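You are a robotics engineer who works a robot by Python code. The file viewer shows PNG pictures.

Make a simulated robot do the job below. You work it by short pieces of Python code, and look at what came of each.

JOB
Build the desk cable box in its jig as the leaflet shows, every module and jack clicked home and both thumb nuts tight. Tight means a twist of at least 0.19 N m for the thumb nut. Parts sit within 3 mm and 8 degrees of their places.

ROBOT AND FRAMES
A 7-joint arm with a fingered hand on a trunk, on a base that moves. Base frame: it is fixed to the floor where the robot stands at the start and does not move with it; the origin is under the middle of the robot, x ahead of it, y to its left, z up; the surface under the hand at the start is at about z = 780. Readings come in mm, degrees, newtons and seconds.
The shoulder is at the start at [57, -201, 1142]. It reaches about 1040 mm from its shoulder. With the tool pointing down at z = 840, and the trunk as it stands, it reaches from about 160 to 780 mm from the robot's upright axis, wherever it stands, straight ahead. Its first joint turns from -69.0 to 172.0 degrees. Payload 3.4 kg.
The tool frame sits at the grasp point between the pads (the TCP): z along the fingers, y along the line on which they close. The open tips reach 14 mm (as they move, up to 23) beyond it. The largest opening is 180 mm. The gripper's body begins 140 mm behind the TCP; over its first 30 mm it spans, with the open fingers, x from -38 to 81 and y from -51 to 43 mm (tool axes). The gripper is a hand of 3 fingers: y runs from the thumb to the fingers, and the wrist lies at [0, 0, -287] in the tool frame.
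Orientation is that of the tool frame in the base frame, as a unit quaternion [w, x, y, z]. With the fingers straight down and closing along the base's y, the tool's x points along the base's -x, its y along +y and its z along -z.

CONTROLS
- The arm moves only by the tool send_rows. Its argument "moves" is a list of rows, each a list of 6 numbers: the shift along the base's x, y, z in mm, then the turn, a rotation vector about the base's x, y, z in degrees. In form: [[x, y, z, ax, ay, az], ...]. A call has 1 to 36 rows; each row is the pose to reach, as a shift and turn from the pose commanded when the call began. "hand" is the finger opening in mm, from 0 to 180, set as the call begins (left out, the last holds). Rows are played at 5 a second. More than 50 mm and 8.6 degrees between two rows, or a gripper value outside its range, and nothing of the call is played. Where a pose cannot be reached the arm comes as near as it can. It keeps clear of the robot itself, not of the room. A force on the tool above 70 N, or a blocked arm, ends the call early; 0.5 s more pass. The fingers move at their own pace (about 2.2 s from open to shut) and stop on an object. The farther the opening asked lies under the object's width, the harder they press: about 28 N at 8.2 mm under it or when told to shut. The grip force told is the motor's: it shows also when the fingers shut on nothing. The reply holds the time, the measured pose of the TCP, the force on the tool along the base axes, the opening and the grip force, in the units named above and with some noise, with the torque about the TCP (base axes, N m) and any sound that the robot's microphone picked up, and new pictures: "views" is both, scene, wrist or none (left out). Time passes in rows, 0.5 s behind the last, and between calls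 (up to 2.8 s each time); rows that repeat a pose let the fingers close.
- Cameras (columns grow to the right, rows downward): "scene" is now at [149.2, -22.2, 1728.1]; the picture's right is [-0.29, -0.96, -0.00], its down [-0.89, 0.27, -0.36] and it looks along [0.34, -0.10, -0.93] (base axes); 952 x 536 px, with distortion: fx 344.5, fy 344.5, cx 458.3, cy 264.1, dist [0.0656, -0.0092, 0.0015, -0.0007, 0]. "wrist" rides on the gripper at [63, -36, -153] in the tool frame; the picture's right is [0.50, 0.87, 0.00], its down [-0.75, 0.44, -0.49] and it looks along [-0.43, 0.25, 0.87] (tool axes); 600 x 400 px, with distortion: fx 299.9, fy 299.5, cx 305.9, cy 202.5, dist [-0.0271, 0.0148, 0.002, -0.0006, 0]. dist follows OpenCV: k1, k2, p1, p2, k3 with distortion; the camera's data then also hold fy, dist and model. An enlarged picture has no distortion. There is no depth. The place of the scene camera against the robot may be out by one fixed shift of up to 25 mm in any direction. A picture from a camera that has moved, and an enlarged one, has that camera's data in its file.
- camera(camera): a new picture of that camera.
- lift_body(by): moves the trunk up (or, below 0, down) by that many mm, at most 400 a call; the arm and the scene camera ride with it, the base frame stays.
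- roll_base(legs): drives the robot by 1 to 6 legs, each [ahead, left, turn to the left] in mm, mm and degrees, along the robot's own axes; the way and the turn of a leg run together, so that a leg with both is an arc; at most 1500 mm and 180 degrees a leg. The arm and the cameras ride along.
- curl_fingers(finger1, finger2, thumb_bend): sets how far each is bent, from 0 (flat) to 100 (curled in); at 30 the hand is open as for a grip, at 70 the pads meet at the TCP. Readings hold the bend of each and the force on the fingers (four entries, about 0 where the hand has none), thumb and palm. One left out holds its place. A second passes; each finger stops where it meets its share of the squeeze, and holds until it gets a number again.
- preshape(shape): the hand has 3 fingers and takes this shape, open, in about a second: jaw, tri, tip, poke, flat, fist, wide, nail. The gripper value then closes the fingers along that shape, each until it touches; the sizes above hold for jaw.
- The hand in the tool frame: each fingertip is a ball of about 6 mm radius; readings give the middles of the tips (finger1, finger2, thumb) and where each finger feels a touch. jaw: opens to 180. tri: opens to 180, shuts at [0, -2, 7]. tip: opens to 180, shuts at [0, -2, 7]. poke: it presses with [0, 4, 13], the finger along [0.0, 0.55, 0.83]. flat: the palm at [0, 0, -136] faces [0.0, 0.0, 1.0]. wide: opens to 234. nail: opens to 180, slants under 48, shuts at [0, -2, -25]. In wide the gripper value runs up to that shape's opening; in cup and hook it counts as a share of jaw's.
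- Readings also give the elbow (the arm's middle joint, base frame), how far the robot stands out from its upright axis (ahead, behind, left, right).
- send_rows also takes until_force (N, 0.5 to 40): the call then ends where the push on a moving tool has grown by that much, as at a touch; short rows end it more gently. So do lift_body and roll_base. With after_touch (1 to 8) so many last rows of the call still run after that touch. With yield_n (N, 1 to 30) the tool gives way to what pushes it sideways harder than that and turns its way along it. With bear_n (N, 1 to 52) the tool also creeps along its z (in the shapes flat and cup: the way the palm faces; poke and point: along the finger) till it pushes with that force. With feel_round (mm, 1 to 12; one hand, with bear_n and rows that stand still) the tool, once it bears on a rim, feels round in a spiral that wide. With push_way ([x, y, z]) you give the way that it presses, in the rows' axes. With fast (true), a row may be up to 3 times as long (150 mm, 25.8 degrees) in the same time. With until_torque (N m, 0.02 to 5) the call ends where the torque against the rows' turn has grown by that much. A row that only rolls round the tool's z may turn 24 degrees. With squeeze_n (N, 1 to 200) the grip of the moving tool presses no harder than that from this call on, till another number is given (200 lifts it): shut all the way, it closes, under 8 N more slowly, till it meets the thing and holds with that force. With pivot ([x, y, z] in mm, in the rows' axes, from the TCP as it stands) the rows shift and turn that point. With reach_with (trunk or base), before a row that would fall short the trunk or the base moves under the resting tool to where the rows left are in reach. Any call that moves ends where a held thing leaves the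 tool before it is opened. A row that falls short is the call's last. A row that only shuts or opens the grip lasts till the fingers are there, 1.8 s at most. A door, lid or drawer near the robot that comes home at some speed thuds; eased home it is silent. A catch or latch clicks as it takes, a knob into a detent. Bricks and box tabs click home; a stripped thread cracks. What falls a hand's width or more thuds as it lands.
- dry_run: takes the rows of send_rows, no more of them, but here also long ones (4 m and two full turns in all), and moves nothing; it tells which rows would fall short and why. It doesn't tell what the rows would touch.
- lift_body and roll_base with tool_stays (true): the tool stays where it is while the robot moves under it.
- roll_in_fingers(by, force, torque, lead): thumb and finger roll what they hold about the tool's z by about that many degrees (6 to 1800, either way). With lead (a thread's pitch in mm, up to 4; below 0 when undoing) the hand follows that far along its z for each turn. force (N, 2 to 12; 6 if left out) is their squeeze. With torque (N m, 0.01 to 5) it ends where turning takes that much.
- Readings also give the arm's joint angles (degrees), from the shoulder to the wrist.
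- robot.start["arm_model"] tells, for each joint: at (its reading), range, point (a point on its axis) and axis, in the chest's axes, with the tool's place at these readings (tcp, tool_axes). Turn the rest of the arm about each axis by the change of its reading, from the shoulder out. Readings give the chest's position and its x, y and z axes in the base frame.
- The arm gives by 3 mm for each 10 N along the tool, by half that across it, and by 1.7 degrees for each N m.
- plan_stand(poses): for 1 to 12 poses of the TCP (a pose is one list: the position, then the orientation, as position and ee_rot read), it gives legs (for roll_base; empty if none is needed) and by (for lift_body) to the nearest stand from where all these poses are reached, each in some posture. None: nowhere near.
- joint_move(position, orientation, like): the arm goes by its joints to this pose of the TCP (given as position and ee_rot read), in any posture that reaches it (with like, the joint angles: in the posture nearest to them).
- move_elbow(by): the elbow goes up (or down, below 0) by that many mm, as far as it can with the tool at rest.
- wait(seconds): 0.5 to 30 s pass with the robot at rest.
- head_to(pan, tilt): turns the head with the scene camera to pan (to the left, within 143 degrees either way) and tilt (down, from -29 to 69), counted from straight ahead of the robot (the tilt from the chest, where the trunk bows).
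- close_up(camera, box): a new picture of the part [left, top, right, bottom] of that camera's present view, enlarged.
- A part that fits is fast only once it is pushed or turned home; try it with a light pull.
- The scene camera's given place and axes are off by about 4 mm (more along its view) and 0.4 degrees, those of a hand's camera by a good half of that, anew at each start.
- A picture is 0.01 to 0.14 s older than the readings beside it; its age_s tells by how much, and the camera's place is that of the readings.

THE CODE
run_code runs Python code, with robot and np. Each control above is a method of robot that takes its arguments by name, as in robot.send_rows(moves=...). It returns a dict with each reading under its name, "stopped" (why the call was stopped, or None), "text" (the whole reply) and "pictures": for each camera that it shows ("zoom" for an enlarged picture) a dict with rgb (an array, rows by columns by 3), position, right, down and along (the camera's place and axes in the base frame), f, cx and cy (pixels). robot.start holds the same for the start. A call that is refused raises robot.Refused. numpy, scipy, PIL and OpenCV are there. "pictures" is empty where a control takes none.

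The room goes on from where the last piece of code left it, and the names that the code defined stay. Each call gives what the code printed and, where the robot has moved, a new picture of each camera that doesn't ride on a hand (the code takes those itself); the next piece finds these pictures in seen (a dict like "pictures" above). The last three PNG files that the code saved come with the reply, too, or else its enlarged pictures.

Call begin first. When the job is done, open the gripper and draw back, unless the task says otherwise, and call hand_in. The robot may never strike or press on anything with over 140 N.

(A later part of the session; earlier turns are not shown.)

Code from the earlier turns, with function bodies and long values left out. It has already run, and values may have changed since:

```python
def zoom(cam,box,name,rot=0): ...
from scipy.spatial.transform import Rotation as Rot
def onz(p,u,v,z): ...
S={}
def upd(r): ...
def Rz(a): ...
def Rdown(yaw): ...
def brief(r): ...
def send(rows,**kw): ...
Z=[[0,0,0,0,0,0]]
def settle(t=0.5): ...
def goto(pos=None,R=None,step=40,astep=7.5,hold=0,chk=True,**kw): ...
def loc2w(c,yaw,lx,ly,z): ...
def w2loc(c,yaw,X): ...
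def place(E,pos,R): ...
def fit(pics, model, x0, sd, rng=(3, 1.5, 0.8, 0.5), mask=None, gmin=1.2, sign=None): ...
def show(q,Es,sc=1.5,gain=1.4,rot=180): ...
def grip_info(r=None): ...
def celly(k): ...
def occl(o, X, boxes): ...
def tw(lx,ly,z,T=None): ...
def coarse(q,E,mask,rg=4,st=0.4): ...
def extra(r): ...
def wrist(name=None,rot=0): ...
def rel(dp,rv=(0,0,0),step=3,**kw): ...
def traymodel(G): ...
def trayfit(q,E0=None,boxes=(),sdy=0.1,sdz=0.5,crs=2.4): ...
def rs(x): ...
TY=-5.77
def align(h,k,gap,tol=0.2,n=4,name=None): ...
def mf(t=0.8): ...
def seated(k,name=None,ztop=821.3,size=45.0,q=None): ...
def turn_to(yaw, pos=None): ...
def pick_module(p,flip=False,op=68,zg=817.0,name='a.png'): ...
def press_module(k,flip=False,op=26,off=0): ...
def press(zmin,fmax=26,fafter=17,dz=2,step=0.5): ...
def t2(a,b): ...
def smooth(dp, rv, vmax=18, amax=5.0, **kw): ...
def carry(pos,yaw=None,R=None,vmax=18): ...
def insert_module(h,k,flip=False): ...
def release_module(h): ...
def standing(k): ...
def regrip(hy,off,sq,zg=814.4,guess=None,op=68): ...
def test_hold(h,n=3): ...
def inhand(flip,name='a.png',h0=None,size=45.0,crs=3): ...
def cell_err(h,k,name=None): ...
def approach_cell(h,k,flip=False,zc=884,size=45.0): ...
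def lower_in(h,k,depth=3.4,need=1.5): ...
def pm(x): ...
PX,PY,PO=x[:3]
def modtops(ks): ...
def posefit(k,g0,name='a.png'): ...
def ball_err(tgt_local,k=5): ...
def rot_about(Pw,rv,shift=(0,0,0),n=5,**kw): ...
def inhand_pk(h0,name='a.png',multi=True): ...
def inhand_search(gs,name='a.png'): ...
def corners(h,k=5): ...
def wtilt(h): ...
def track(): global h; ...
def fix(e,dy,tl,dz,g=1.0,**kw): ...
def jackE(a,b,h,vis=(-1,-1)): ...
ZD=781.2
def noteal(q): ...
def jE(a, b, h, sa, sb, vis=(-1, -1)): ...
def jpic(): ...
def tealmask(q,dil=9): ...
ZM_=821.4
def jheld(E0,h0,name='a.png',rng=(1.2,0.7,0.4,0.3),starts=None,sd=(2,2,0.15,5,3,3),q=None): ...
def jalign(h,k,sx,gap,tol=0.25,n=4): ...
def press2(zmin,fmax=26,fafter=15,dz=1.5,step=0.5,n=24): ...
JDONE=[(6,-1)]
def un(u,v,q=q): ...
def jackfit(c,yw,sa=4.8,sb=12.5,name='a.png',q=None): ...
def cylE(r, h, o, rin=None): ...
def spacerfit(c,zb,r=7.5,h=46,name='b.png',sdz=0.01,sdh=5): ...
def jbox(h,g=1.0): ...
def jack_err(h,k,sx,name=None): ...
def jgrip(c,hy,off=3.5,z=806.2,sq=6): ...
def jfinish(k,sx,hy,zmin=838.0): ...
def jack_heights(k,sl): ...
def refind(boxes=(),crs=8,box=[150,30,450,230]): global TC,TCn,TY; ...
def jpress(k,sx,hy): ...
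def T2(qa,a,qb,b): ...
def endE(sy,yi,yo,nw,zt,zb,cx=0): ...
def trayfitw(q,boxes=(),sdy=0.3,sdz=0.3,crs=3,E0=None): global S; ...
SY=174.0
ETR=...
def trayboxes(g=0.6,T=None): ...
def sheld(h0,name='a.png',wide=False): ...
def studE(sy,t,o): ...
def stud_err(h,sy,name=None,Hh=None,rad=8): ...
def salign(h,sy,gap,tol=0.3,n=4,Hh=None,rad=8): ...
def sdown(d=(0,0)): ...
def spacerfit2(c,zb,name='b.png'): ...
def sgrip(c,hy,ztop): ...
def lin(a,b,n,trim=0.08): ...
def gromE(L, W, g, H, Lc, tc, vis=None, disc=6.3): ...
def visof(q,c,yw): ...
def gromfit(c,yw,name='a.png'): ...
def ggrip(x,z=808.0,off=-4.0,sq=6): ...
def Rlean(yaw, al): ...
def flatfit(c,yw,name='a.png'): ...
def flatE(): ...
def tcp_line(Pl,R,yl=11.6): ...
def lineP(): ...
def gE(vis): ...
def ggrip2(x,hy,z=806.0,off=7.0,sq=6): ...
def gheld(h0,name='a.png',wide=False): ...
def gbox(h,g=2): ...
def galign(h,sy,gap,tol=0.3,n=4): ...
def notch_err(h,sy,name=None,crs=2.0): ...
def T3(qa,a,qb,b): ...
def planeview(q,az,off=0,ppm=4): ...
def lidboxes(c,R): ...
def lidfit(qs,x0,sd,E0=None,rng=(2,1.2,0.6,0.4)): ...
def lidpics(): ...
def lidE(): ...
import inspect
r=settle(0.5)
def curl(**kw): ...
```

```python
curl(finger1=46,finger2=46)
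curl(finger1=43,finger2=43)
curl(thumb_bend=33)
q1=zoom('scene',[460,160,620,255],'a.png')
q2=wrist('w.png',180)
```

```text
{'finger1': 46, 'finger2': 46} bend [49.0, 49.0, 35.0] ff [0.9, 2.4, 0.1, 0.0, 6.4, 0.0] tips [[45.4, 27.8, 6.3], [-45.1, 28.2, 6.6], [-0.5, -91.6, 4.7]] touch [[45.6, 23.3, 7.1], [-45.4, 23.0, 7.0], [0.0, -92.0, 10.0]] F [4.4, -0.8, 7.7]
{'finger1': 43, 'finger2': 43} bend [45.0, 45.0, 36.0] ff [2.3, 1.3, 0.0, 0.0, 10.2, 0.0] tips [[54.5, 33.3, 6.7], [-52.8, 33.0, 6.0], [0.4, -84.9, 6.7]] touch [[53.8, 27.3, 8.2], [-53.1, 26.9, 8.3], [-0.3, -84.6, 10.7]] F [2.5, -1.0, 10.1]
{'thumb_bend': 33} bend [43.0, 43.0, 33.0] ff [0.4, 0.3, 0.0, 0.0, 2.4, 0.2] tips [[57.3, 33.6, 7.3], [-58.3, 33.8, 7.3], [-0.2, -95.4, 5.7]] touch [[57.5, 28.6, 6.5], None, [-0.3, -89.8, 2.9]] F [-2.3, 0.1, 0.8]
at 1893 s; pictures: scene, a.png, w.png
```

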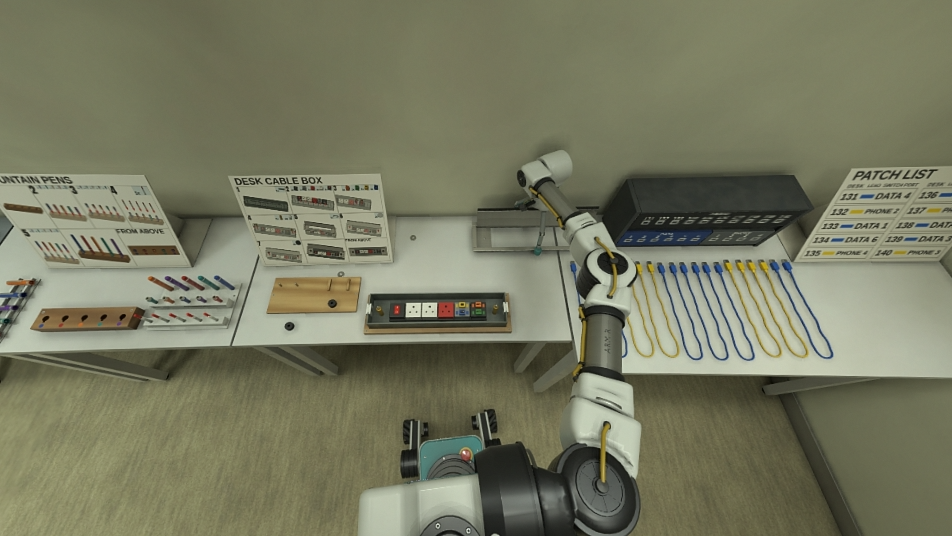

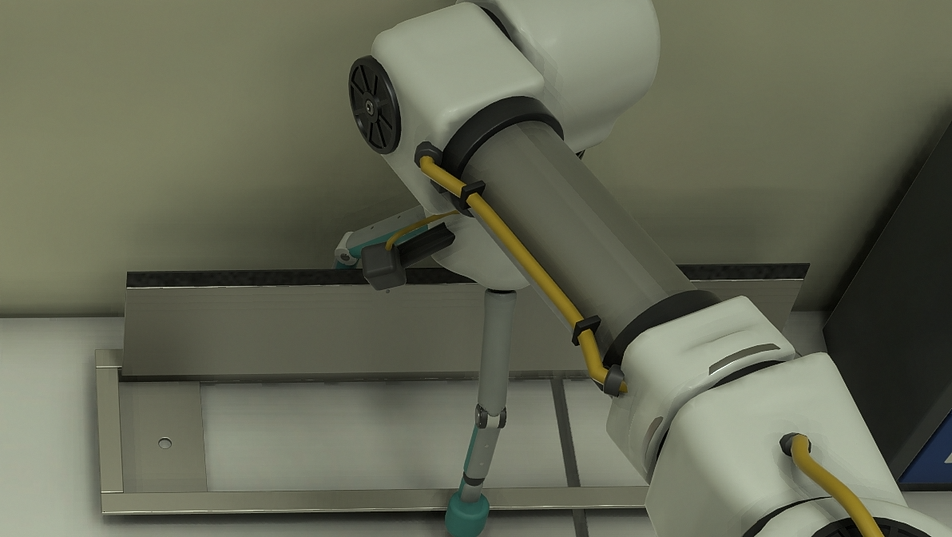

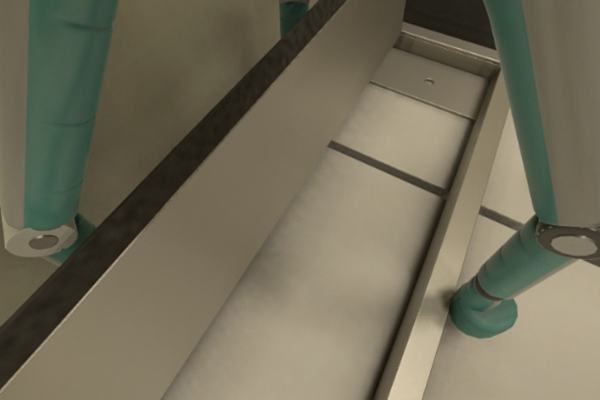

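```python
curl(finger1=38,finger2=38,thumb_bend=30)
qs=lidpics(); print(brief(S['r']))
x,inf,Ev=lidfit(qs,[661.,-382,ZD,0,0,-5.45],[5,5,0.3,0.2,0.2,2],rng=(4,2,1.2,0.6,0.4))
print(x,inf)
show(qs[4],[Ev],1,1.2).save('a.png') if hasattr(show(qs[4],[Ev],1,1.2),'save') else None
print(S['p'],w2loc(S['p'],(x[0],x[1],x[5])) if True else 0)
```

```text
{'finger1': 38, 'finger2': 38, 'thumb_bend': 30} bend [38.0, 38.0, 29.0] ff [0.1, 0.1, 0.0, 0.0, 0.0, 0.1] tips [[67.9, 38.8, 6.8], [-68.9, 39.1, 6.3], [-0.5, -96.9, 6.8]] touch None F [-0.1, 0.6, 1.2]
t=1895.0 pos=[ 690.9 -385.1  802.4] F=[-0.4, -0.4, 0.4] T=[-0.01, 0.02, 0.0] w=136.8 g=0.0 stop=None
[ 663.15 -379.05  782.51   -0.29   -0.02   -5.53] {'n': 205, 'inl': 173, 'med': 0.044}
Traceback (most recent call last):
  File "code216", line 7, in <module>
    print(S['p'],w2loc(S['p'],(x[0],x[1],x[5])) if True else 0)
                 ~~~~~^^^^^^^^^^^^^^^^^^^^^^^^^
TypeError: w2loc() missing 1 required positional argument: 'X'
at 1895 s; pictures: scene, a.png
```

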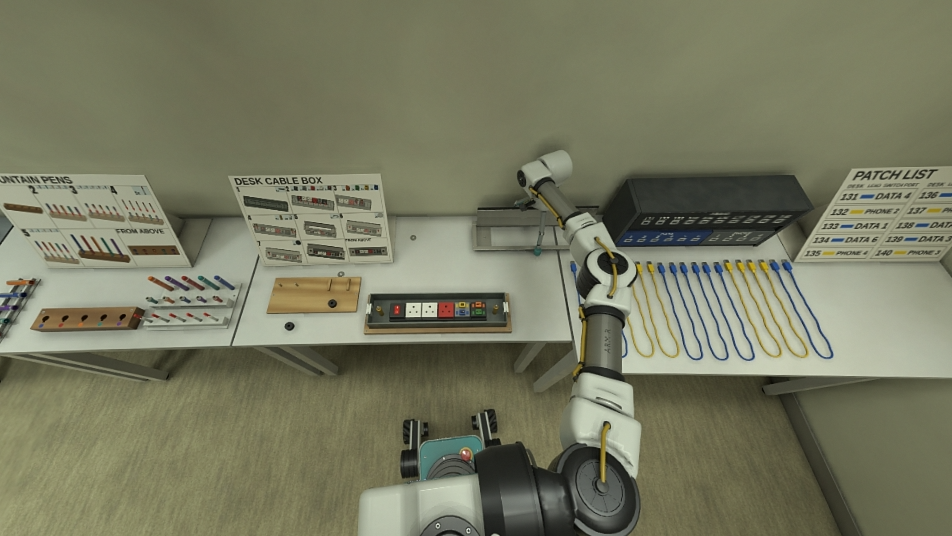

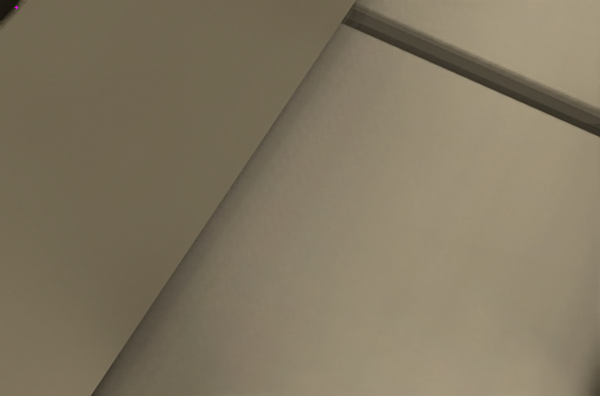

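```python
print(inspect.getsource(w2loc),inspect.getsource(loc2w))
r=goto([690.6,-383.2,798.5],Rdown(-95.5),step=2,hold=2,squeeze_n=12); print(brief(r)); print(r['bend'],r['fingertips'])
curl(finger1=42,finger2=42)
curl(thumb_bend=36)
r=settle(1.0); print(brief(r)); print(grip_info(r), r['bend'])
q2=wrist('w.png',180)
```

```text
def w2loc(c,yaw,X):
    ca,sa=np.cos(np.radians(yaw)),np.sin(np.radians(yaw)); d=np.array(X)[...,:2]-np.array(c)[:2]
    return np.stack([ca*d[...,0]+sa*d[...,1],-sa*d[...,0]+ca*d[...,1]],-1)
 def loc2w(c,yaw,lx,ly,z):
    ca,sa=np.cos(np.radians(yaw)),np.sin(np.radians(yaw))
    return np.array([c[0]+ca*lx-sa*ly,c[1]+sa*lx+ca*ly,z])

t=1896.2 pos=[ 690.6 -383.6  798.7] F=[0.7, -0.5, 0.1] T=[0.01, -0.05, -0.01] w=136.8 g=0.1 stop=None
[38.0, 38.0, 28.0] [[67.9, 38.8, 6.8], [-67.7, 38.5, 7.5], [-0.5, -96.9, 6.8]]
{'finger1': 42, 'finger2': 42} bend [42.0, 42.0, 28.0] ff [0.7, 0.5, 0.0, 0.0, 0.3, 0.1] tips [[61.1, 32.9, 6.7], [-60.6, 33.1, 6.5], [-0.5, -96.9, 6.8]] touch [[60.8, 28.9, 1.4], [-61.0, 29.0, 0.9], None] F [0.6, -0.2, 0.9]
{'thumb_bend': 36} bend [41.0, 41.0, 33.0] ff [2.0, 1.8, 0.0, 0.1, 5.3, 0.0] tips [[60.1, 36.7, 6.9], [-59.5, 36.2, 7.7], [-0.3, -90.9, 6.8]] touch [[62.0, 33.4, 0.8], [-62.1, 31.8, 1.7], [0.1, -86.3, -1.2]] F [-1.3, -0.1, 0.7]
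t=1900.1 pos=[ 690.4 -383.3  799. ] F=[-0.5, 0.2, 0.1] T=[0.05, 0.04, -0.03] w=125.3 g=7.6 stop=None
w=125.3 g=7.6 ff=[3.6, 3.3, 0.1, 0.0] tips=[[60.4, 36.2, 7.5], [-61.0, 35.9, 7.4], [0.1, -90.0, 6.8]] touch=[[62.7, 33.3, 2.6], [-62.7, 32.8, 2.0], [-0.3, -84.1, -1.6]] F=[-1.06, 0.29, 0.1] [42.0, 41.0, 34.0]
at 1900 s; pictures: scene, w.png
```

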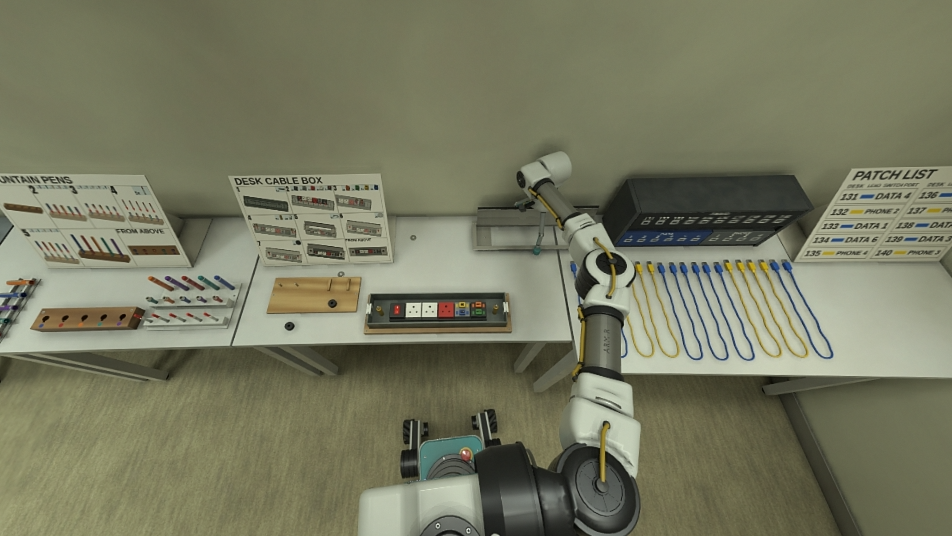

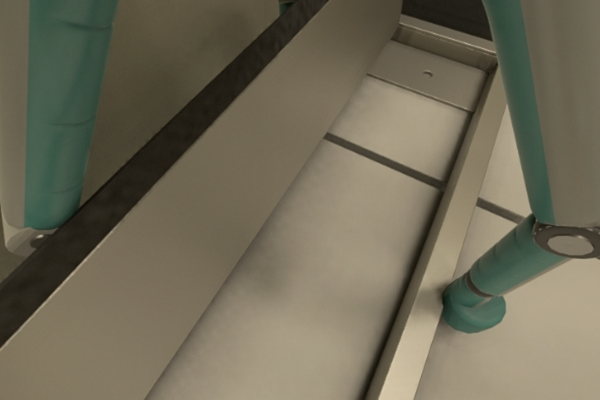

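```python
curl(thumb_bend=39)
r=settle(1.0); print(brief(r)); print(grip_info(r), r['finger forces'], r['bend'])
```

```text
{'thumb_bend': 39} bend [42.0, 42.0, 34.0] ff [3.5, 3.8, 0.0, 0.1, 6.3, 0.0] tips [[60.6, 33.0, 9.0], [-59.4, 33.0, 8.0], [-0.7, -92.8, 4.6]] touch [[61.7, 29.8, 0.5], [-62.7, 30.1, 1.7], [-0.1, -88.3, -2.1]] F [0.7, -0.3, -0.7]
t=1902.0 pos=[ 691.6 -384.2  797.6] F=[1.6, 0.4, 0.0] T=[0.06, -0.11, 0.02] w=124.9 g=6.8 stop=None
w=124.9 g=6.8 ff=[3.6, 3.9, 0.0, 0.0] tips=[[60.6, 33.0, 9.0], [-59.4, 33.0, 8.0], [-0.7, -92.8, 4.6]] touch=[[62.1, 30.3, 1.7], [-60.7, 30.8, 1.1], [-0.4, -88.3, -2.7]] F=[1.33, 0.4, -0.03] [3.6, 3.9, 0.0, 0.0, 6.1, 0.0] [42.0, 42.0, 34.0]
at 1902 s; pictures: scene
```

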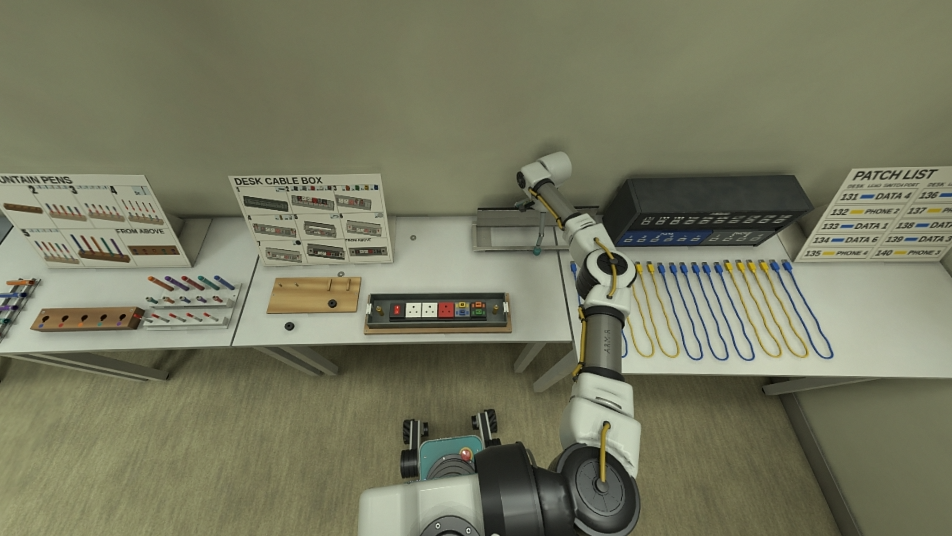

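```python
r=send(Z*2,squeeze_n=24); print(grip_info(r), r['finger forces'], r['bend'])
curl(thumb_bend=38)
r=settle(1.0); print(brief(r)); print(grip_info(r), r['finger forces'], r['bend'])
```

```text
w=125.4 g=5.0 ff=[2.9, 2.4, 0.1, 0.0] tips=[[60.3, 35.7, 6.6], [-61.3, 36.3, 6.4], [-0.1, -90.2, 5.1]] touch=[[61.9, 32.9, 0.8], [-62.0, 31.8, 1.0], [0.2, -85.1, -0.9]] F=[0.22, 0.28, -0.08] [2.9, 2.4, 0.1, 0.0, 4.3, 0.0] [42.0, 41.0, 36.0]
{'thumb_bend': 38} bend [42.0, 42.0, 36.0] ff [9.1, 8.4, 0.0, 0.0, 16.5, 0.0] tips [[60.3, 35.7, 6.6], [-60.0, 36.3, 6.0], [0.6, -88.1, 4.9]] touch [[61.9, 32.4, 0.2], [-60.7, 33.2, 0.6], [0.2, -85.1, -0.3]] F [-0.1, 0.0, 0.9]
t=1905.4 pos=[ 690.7 -381.5  797.9] F=[0.0, -0.4, 0.1] T=[0.05, 0.05, 0.01] w=123.7 g=17.3 stop=None
w=123.7 g=17.3 ff=[8.6, 8.4, 0.1, 0.0] tips=[[60.3, 35.7, 6.6], [-60.0, 36.3, 6.0], [0.6, -88.1, 4.9]] touch=[[62.0, 33.2, 0.9], [-61.0, 33.2, 0.9], [0.4, -85.0, -1.1]] F=[0.14, -0.39, 0.04] [8.6, 8.4, 0.1, 0.0, 17.0, 0.0] [42.0, 42.0, 36.0]
at 1905 s; pictures: scene
```

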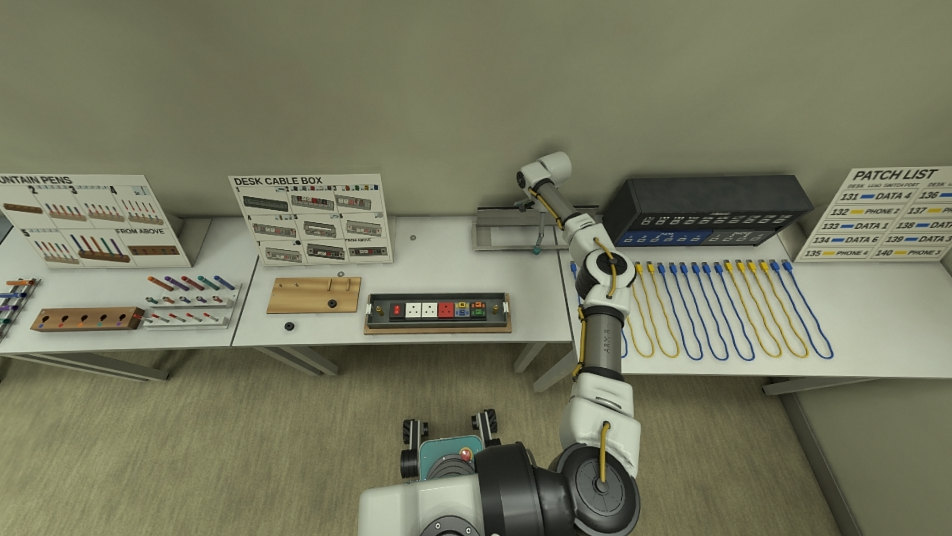

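```python
r=rel([-1,0,6],step=1.5); print(brief(r)); print(grip_info(r), r['finger forces'], r['bend'])
for i in range(3):
    r=settle(1.5); print(brief(r)); print(grip_info(r), r['finger forces'], r['bend'])
qs=lidpics()
x,inf,Ev=lidfit(qs,[665.,-380,ZD+6,0,0,-5.45],[5,5,3,1.5,2,2],rng=(4,2,1.2,0.6,0.4)); print(x,inf,S['p'])
q2=wrist('w.png',180)
```

```text
t=1907.0 pos=[ 689.9 -383.6  804.3] F=[0.6, -0.1, -5.1] T=[0.01, -0.01, 0.0] w=123.7 g=16.8 stop=None
w=123.7 g=16.8 ff=[8.8, 8.5, 0.0, 0.0] tips=[[60.3, 35.7, 6.6], [-60.0, 36.3, 6.0], [0.6, -88.1, 4.9]] touch=[[61.9, 33.0, 0.6], [-60.6, 33.0, 0.9], [0.7, -85.0, -1.4]] F=[0.6, -0.1, -5.1] [8.8, 8.5, 0.0, 0.0, 17.0, 0.1] [42.0, 42.0, 36.0]
t=1908.5 pos=[ 690.2 -383.7  804.2] F=[0.2, -0.2, -4.1] T=[0.01, -0.06, 0.0] w=123.7 g=17.1 stop=None
w=123.7 g=17.1 ff=[8.7, 8.6, 0.1, 0.0] tips=[[60.3, 35.7, 6.6], [-60.0, 36.3, 6.0], [0.6, -88.1, 4.9]] touch=[[61.8, 33.0, 1.0], [-60.6, 33.1, 0.9], [0.1, -84.3, -0.4]] F=[0.15, 0.04, -4.35] [8.7, 8.6, 0.1, 0.0, 17.1, 0.0] [42.0, 42.0, 36.0]
t=1910.0 pos=[ 690.2 -383.8  804.2] F=[-0.9, -0.3, -4.3] T=[0.05, -0.05, 0.02] w=123.7 g=17.5 stop=None
w=123.7 g=17.5 ff=[8.8, 8.4, 0.0, 0.0] tips=[[60.3, 35.7, 6.6], [-60.0, 36.3, 6.0], [0.6, -88.1, 4.9]] touch=[[62.4, 32.7, 0.4], [-60.5, 32.9, 1.6], [0.8, -84.7, -0.8]] F=[-0.24, 0.11, -4.52] [8.8, 8.4, 0.0, 0.0, 17.1, 0.0] [42.0, 42.0, 36.0]
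t=1911.5 pos=[ 690.2 -383.8  804.2] F=[-0.2, -0.5, -5.2] T=[-0.02, -0.07, 0.01] w=123.7 g=16.8 stop=None
w=123.7 g=16.8 ff=[8.7, 8.5, 0.0, 0.0] tips=[[60.3, 35.7, 6.6], [-60.0, 36.3, 6.0], [0.6, -88.1, 4.9]] touch=[[62.6, 33.1, 0.5], [-61.2, 33.3, 1.4], [0.2, -85.2, -0.8]] F=[-0.01, 0.0, -4.35] [8.7, 8.5, 0.0, 0.0, 17.0, 0.0] [42.0, 42.0, 36.0]
[ 664.44 -372.51  788.49   -1.65   -0.59   -5.08] {'n': 189, 'inl': 181, 'med': 0.025} [ 690.2 -383.8  804.2]
at 1912 s; pictures: scene, w.png
```

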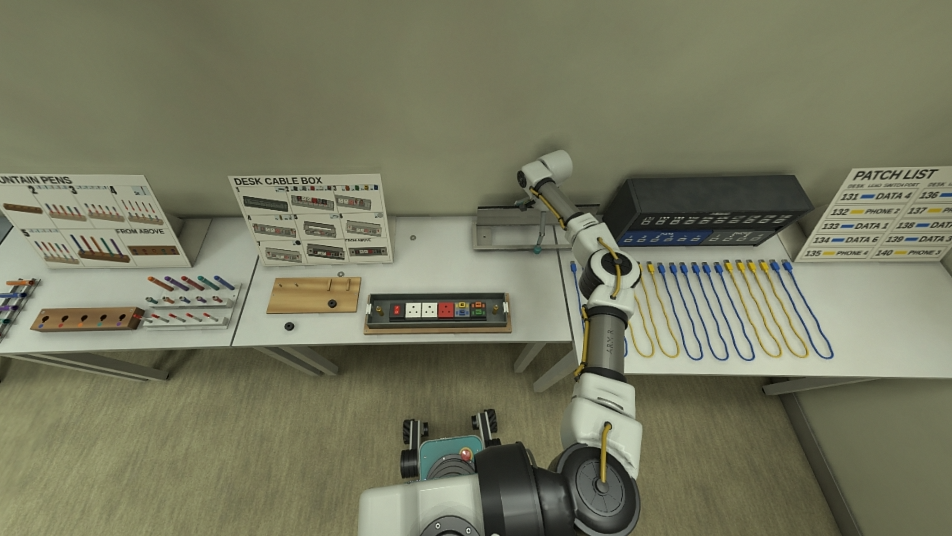

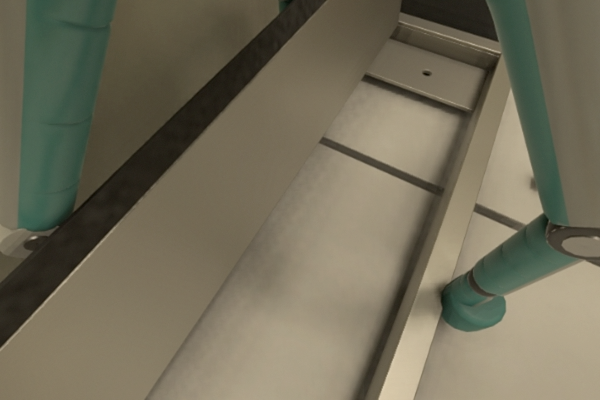

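```python
x,inf,Ev=lidfit(qs,[665.,-379.5,ZD+6,0,0,-5.45],[5,5,1,0.1,0.5,2],rng=(4,2,1.2,0.6,0.4)); print(x,inf,S['p'])
LOFF=x[:3]-S['p']; print('lid offset',LOFF)
r=smooth([-25,15,30],[0,0,0],vmax=8); print(brief(r)); print(grip_info(r))
r=smooth([-80,120,50],[0,0,0],vmax=10); print(brief(r)); print(grip_info(r))
r=settle(1); print(brief(r)); print(grip_info(r))
q2=wrist('w.png',180)
```

```text
[ 664.43 -372.55  788.42   -1.66   -0.59   -5.07] {'n': 178, 'inl': 173, 'med': 0.021} [ 690.2 -383.8  804.2]
lid offset [-25.77  11.25 -15.78]
t=1915.0 pos=[ 663.9 -368.5  835. ] F=[0.5, 0.0, -4.4] T=[0.02, 0.02, 0.0] w=123.7 g=16.9 stop=None
w=123.7 g=16.9 ff=[8.8, 8.5, 0.0, 0.0] tips=[[60.3, 35.7, 6.6], [-60.0, 36.3, 6.0], [0.6, -88.1, 4.9]] touch=[[62.4, 33.3, 0.8], [-61.2, 32.6, 1.4], [0.1, -85.3, -0.2]] F=[0.5, 0.0, -4.4]
t=1919.7 pos=[ 585.1 -247.   886.2] F=[-1.5, -0.5, -4.7] T=[0.0, -0.06, -0.01] w=123.7 g=17.0 stop=None
w=123.7 g=17.0 ff=[8.7, 8.5, 0.0, 0.1] tips=[[60.3, 35.7, 6.6], [-60.0, 36.3, 6.0], [0.6, -88.1, 4.9]] touch=[[61.8, 33.0, 1.3], [-61.1, 33.7, 1.3], [-0.2, -84.8, 0.1]] F=[-1.5, -0.5, -4.7]
t=1920.7 pos=[ 585.1 -247.   886.2] F=[-0.6, -0.2, -3.4] T=[0.0, -0.04, -0.01] w=123.7 g=17.4 stop=None
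w=123.7 g=17.4 ff=[8.7, 8.5, 0.0, 0.0] tips=[[60.3, 35.7, 6.6], [-60.0, 36.3, 6.0], [0.6, -88.1, 4.9]] touch=[[62.0, 32.9, 1.2], [-60.9, 32.4, 0.8], [0.2, -85.2, 0.8]] F=[0.24, 0.11, -4.65]
at 1921 s; pictures: scene, w.png
```

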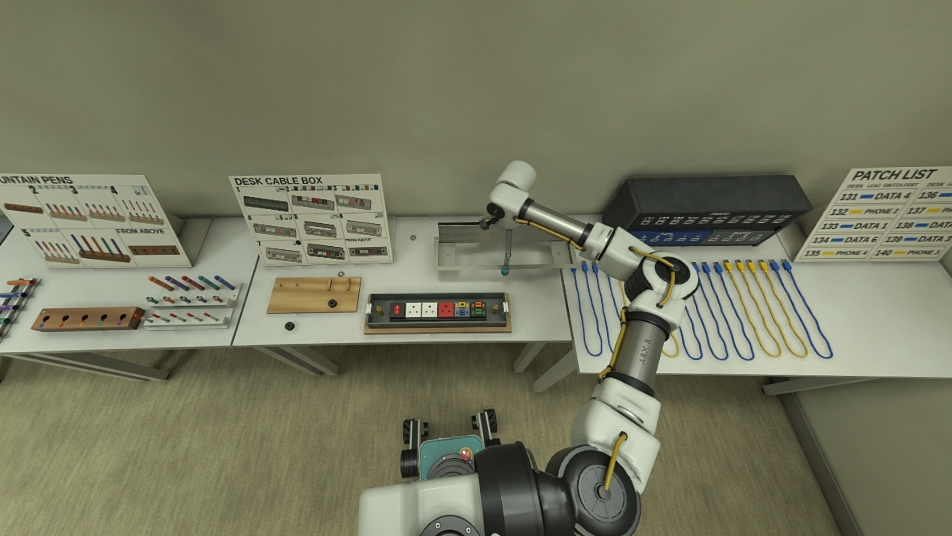

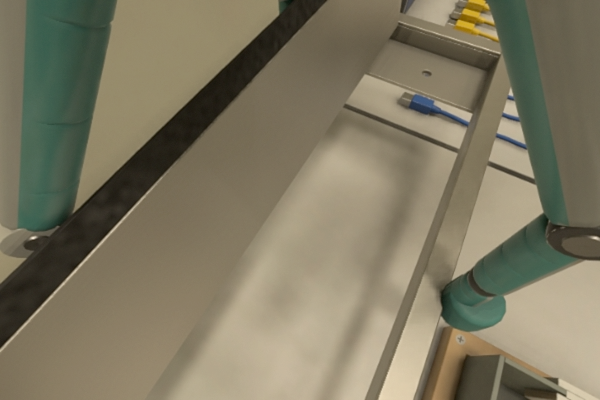

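```python
tgt=np.array([418.8+25.8,-28.2-6,887])
r=smooth(tgt-S['p'],[0,0,-0.5],vmax=11); print(brief(r)); print(grip_info(r))
r=settle(1); print(brief(r)); print(grip_info(r))
q2=wrist('w.png',180)
q1=zoom('scene',[350,250,530,350],'a.png')
```

```text
t=1927.8 pos=[444.1 -35.5 886.6] F=[-0.2, -0.6, -4.5] T=[0.0, -0.02, 0.0] w=123.7 g=17.2 stop=None
w=123.7 g=17.2 ff=[8.6, 8.5, 0.0, 0.0] tips=[[60.3, 35.7, 6.6], [-60.0, 36.3, 6.0], [0.6, -88.1, 4.9]] touch=[[61.9, 33.5, 1.6], [-60.7, 32.8, 0.5], [-0.2, -85.0, 1.2]] F=[-0.2, -0.6, -4.5]
t=1928.8 pos=[444.6 -35.5 887. ] F=[0.0, -0.6, -4.8] T=[0.01, -0.02, -0.02] w=123.7 g=17.1 stop=None
w=123.7 g=17.1 ff=[8.6, 8.5, 0.0, 0.1] tips=[[60.3, 35.7, 6.6], [-60.0, 36.3, 6.0], [0.6, -88.1, 4.9]] touch=[[61.6, 32.6, 0.7], [-60.9, 33.4, 1.0], [-0.3, -85.0, -0.2]] F=[0.13, 0.19, -4.69]
at 1929 s; pictures: scene, w.png, a.png
```

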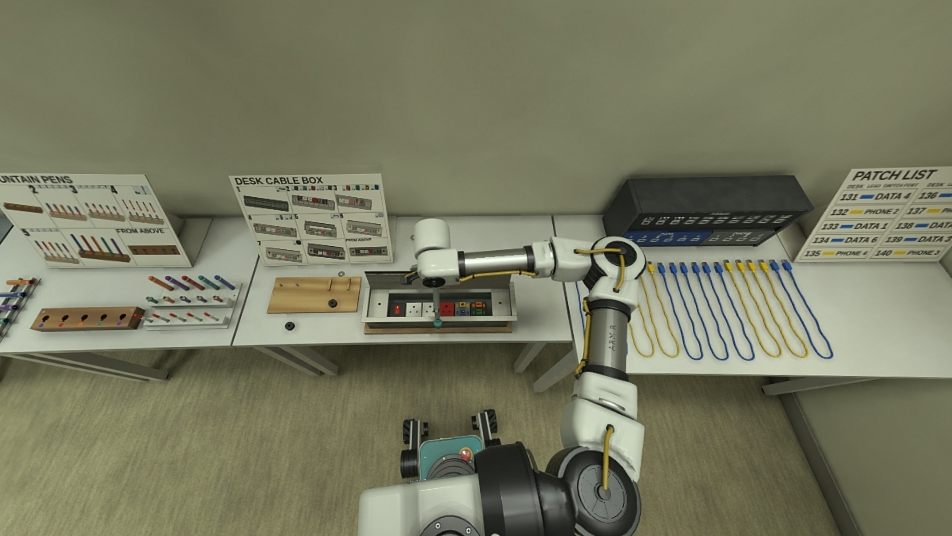

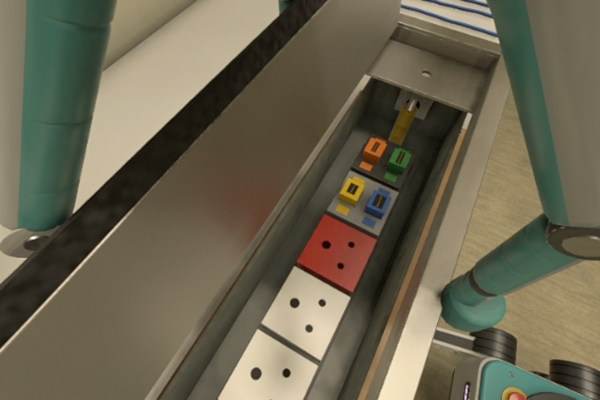

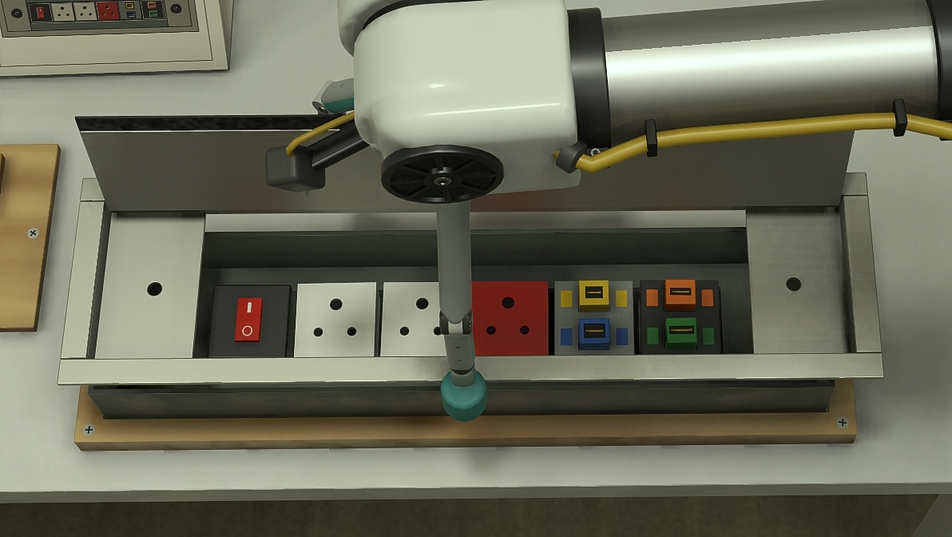

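```python
def spics():
    return [robot.close_up(camera='scene',box=b)['pictures']['zoom'] for b in ([355,270,455,340],[425,270,525,340])]
sp=spics(); print([ (q['rgb'].shape,q['f']) for q in sp])
qs=lidpics()
x0=np.array([*(S['p']+[-25.8,6,-16.8]),0,0,-5.7])
xw,inf,Ev=lidfit(qs,x0,[5,5,3,1.5,2,2],rng=(4,2,1.2,0.6,0.4)); print('lid wrist',xw,inf,S['p'])
LB=lidboxes(xw[:3],Rz(xw[5]))
t,inf,Et=trayfitw(qs,boxes=LB,crs=0); print('tray wrist',t,inf)
print(ETR.shape, np.unique(np.round(ETR[:,2],1)), ZM_, [celly(k) for k in range(6)] if True else 0)
w=wrist(); show(w,[Ev,Et],2,1.2).rotate(180).save('w.png')
```

```text
[((537, 952, 3), 2649.9), ((537, 952, 3), 2652.8)]
lid wrist [419.46 -24.17 871.34  -1.41  -0.82  -5.56] {'n': 216, 'inl': 181, 'med': 0.035} [444.6 -35.5 887. ]
tray wrist [419.29 -28.5   -5.86   0.17] {'n': 1713, 'inl': 1372, 'med': 0.091}
(3398, 6) [789.3 801.1 811.5 812.5 816.2 819.9 821.4 823.6 827.3 831.  834.7 837.6] 821.4 [171.5, 122.5, 73.5, 24.5, -24.5, -73.5]
at 1929 s; pictures: scene, w.png
```

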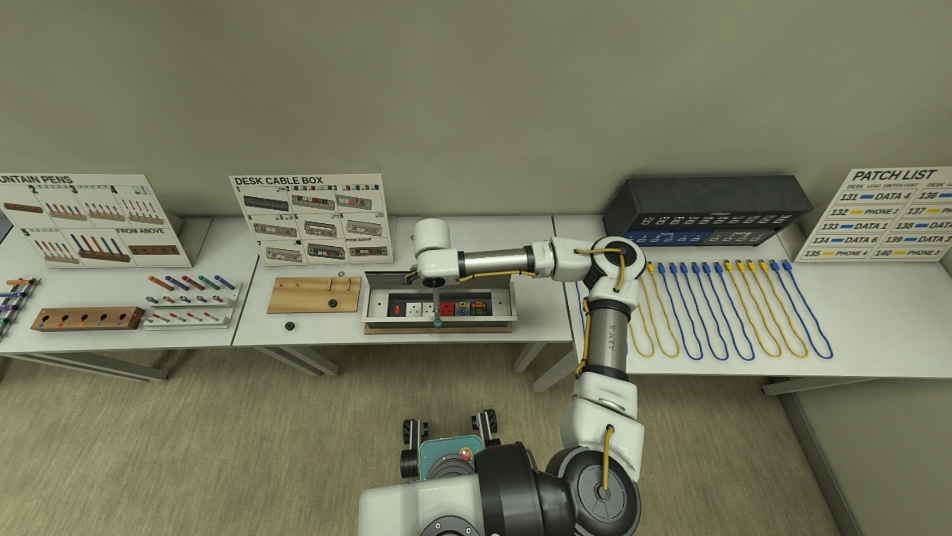

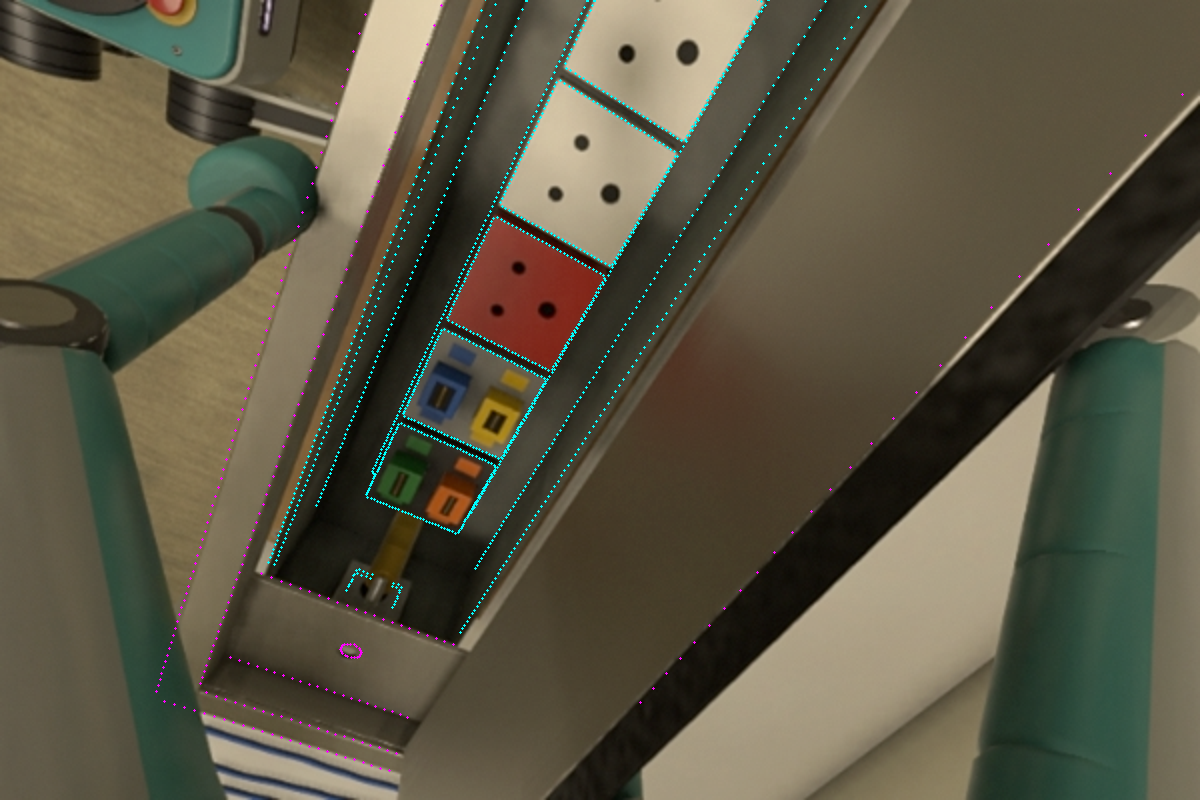

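```python
def scal(sp,T,LB,d0=None):
    # returns corrected scene pics so that the tray lies at T
    m=lambda t,E: place(E,[T[0]+t[0],T[1]+t[1],T[3]+t[2]],Rz(T[2]+t[3]))
    t0=np.zeros(4) if d0 is None else np.array(d0,float)
    o=sp[0]['position']-t0[:3]; X=m(np.zeros(4),ETR)[:,:3]
    Ev=ETR[occl(o,X,trayboxes()+LB+[(tw(s_*PO,celly(k_),ZM_),Rz(TY),(9,10,11)) for k_,s_ in JDONE])]
    if d0 is None:
        Em=Ev[np.abs(Ev[:,2]-821.4)<0.1]
        t0[:2]=coarse(sp[0],m(t0,Em),lambda q,X:np.ones(len(X),bool),24,0.6)
    t,inf=fit(sp,lambda t:m(t,Ev),t0,[3,3,10,0.5],(1.5,1.0,0.6,0.5),gmin=1.2)
    out=[]; Rr=Rz(-t[3]); c1=np.array([T[0],T[1],821.4])
    for q in sp:
        q2={k:v for k,v in q.items()}
        q2['position']=c1+Rr.apply(np.array(q['position'])-t[:3]-np.array([T[0],T[1],821.4]))
        for k in('right','down','along'): q2[k]=Rr.apply(np.array(q[k]))
        out.append(q2)
    return out,t,inf,m(np.zeros(4),Ev)
for q in sp:
    for k in('position','right','down','along'): q[k]=np.array(q[k],float)
spc,dS,inf,Es=scal(sp,t,LB); print(dS,inf)
def lidjoint(qs,spc,x0,sd=[5,5,3,1.5,2,2],rng=(2,1.2,0.6,0.4)):
    E0=lidE(); m=lambda x,E: place(E,x[:3],Rz(x[5])*Rot.from_rotvec([x[3],x[4],0],degrees=True))
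    x0=np.array(x0,float); B=lidboxes(x0[:3],Rz(x0[5]))
    def mask(q,X): return occl(q['position'],X,B)
    x,inf=fit([tealmask(q) for q in qs]+spc,lambda x:m(x,E0),x0,sd,rng,mask=mask,gmin=0.7); return x,inf,m(x,E0)
xs,inf,El=lidjoint([],spc,[419.5,-29,870,0,0,-5.6],rng=(4,2,1.2,0.6)); print('lid scene',xs,inf)
xj,inf,El=lidjoint(qs,spc,xs); print('lid joint',xj,inf)
show(spc[0],[El,Es],1,1.2,0).save('a.png'); show(spc[1],[El,Es],1,1.2,0).save('b.png')
```

```text
[-6.9  16.42 -3.67 -0.07] {'n': 1224, 'inl': 875, 'med': 0.121}
lid scene [415.39 -32.54 861.56   4.8    7.37  -3.97] {'n': 189, 'inl': 174, 'med': 0.069}
lid joint [416.81 -32.29 862.58   3.74   5.19  -4.42] {'n': 295, 'inl': 210, 'med': 0.11}
at 1929 s; pictures: a.png, b.png
```

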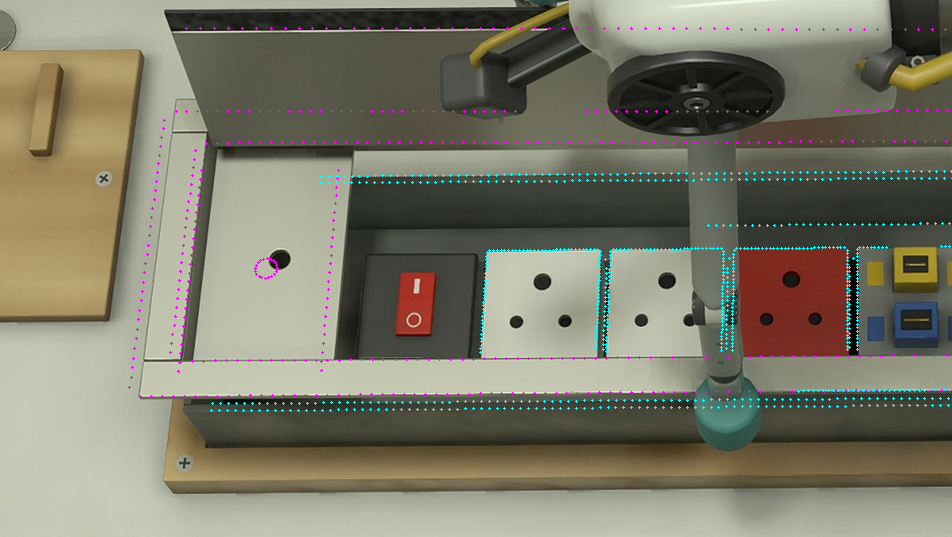

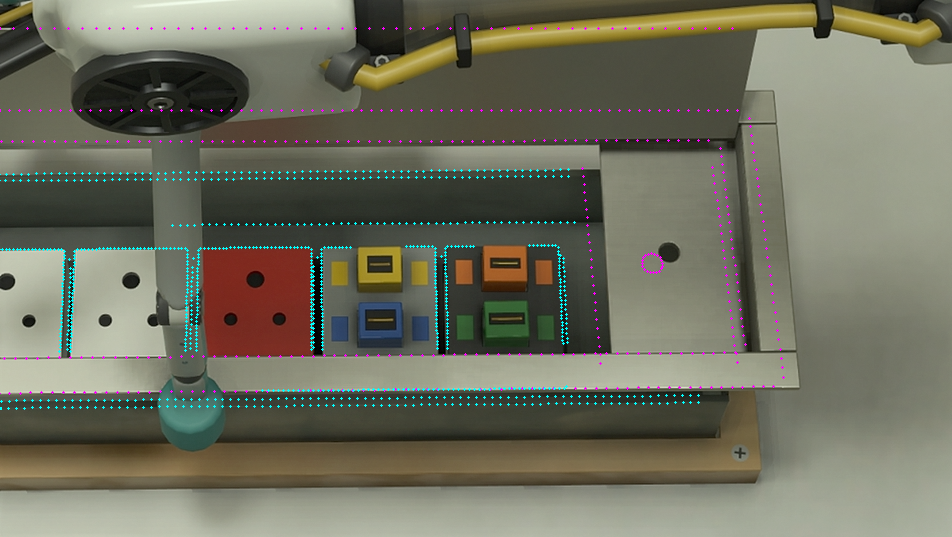

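```python
hl=onz(spc[0],280,259,874); hr=onz(spc[1],669,252,874); print(hl,hr,np.linalg.norm(hl-hr))
Rl=Rz(xw[5])*Rot.from_rotvec([xw[3],xw[4],0],degrees=True)
hw=xw[:3]+Rl.apply([0,-SY,3]); print('right hole by wrist',hw)
c=(hl+hr)/2; d=hl-hr; yw=np.degrees(np.arctan2(-d[0],d[1]))
xs,inf,El=lidjoint([],spc,[c[0],c[1],871,0,0,yw],sd=[3,3,3,0.5,0.5,1],rng=(1.5,1.0,0.6,0.5)); print('lid scene',xs,inf)
xj,inf,El=lidjoint(qs,spc,xs,rng=(2,1.2,0.6,0.4)); print('lid joint',xj,inf)
show(spc[0],[El,Es],1,1.2,0).save('a.png'); show(spc[1],[El,Es],1,1.2,0).save('b.png'); show(w,[El],2,1.2).save('w.png')
```

```text
[435.43 136.   874.  ] [ 399.8  -209.35  874.  ] 347.18498757740093
right hole by wrist [ 402.53 -197.22  878.64]
lid scene [416.99 -36.5  871.34   0.16   0.26  -5.86] {'n': 493, 'inl': 272, 'med': 0.178}
lid joint [417.5  -35.88 869.32   0.1    0.64  -5.95] {'n': 318, 'inl': 227, 'med': 0.139}
at 1929 s; pictures: a.png, b.png, w.png
```

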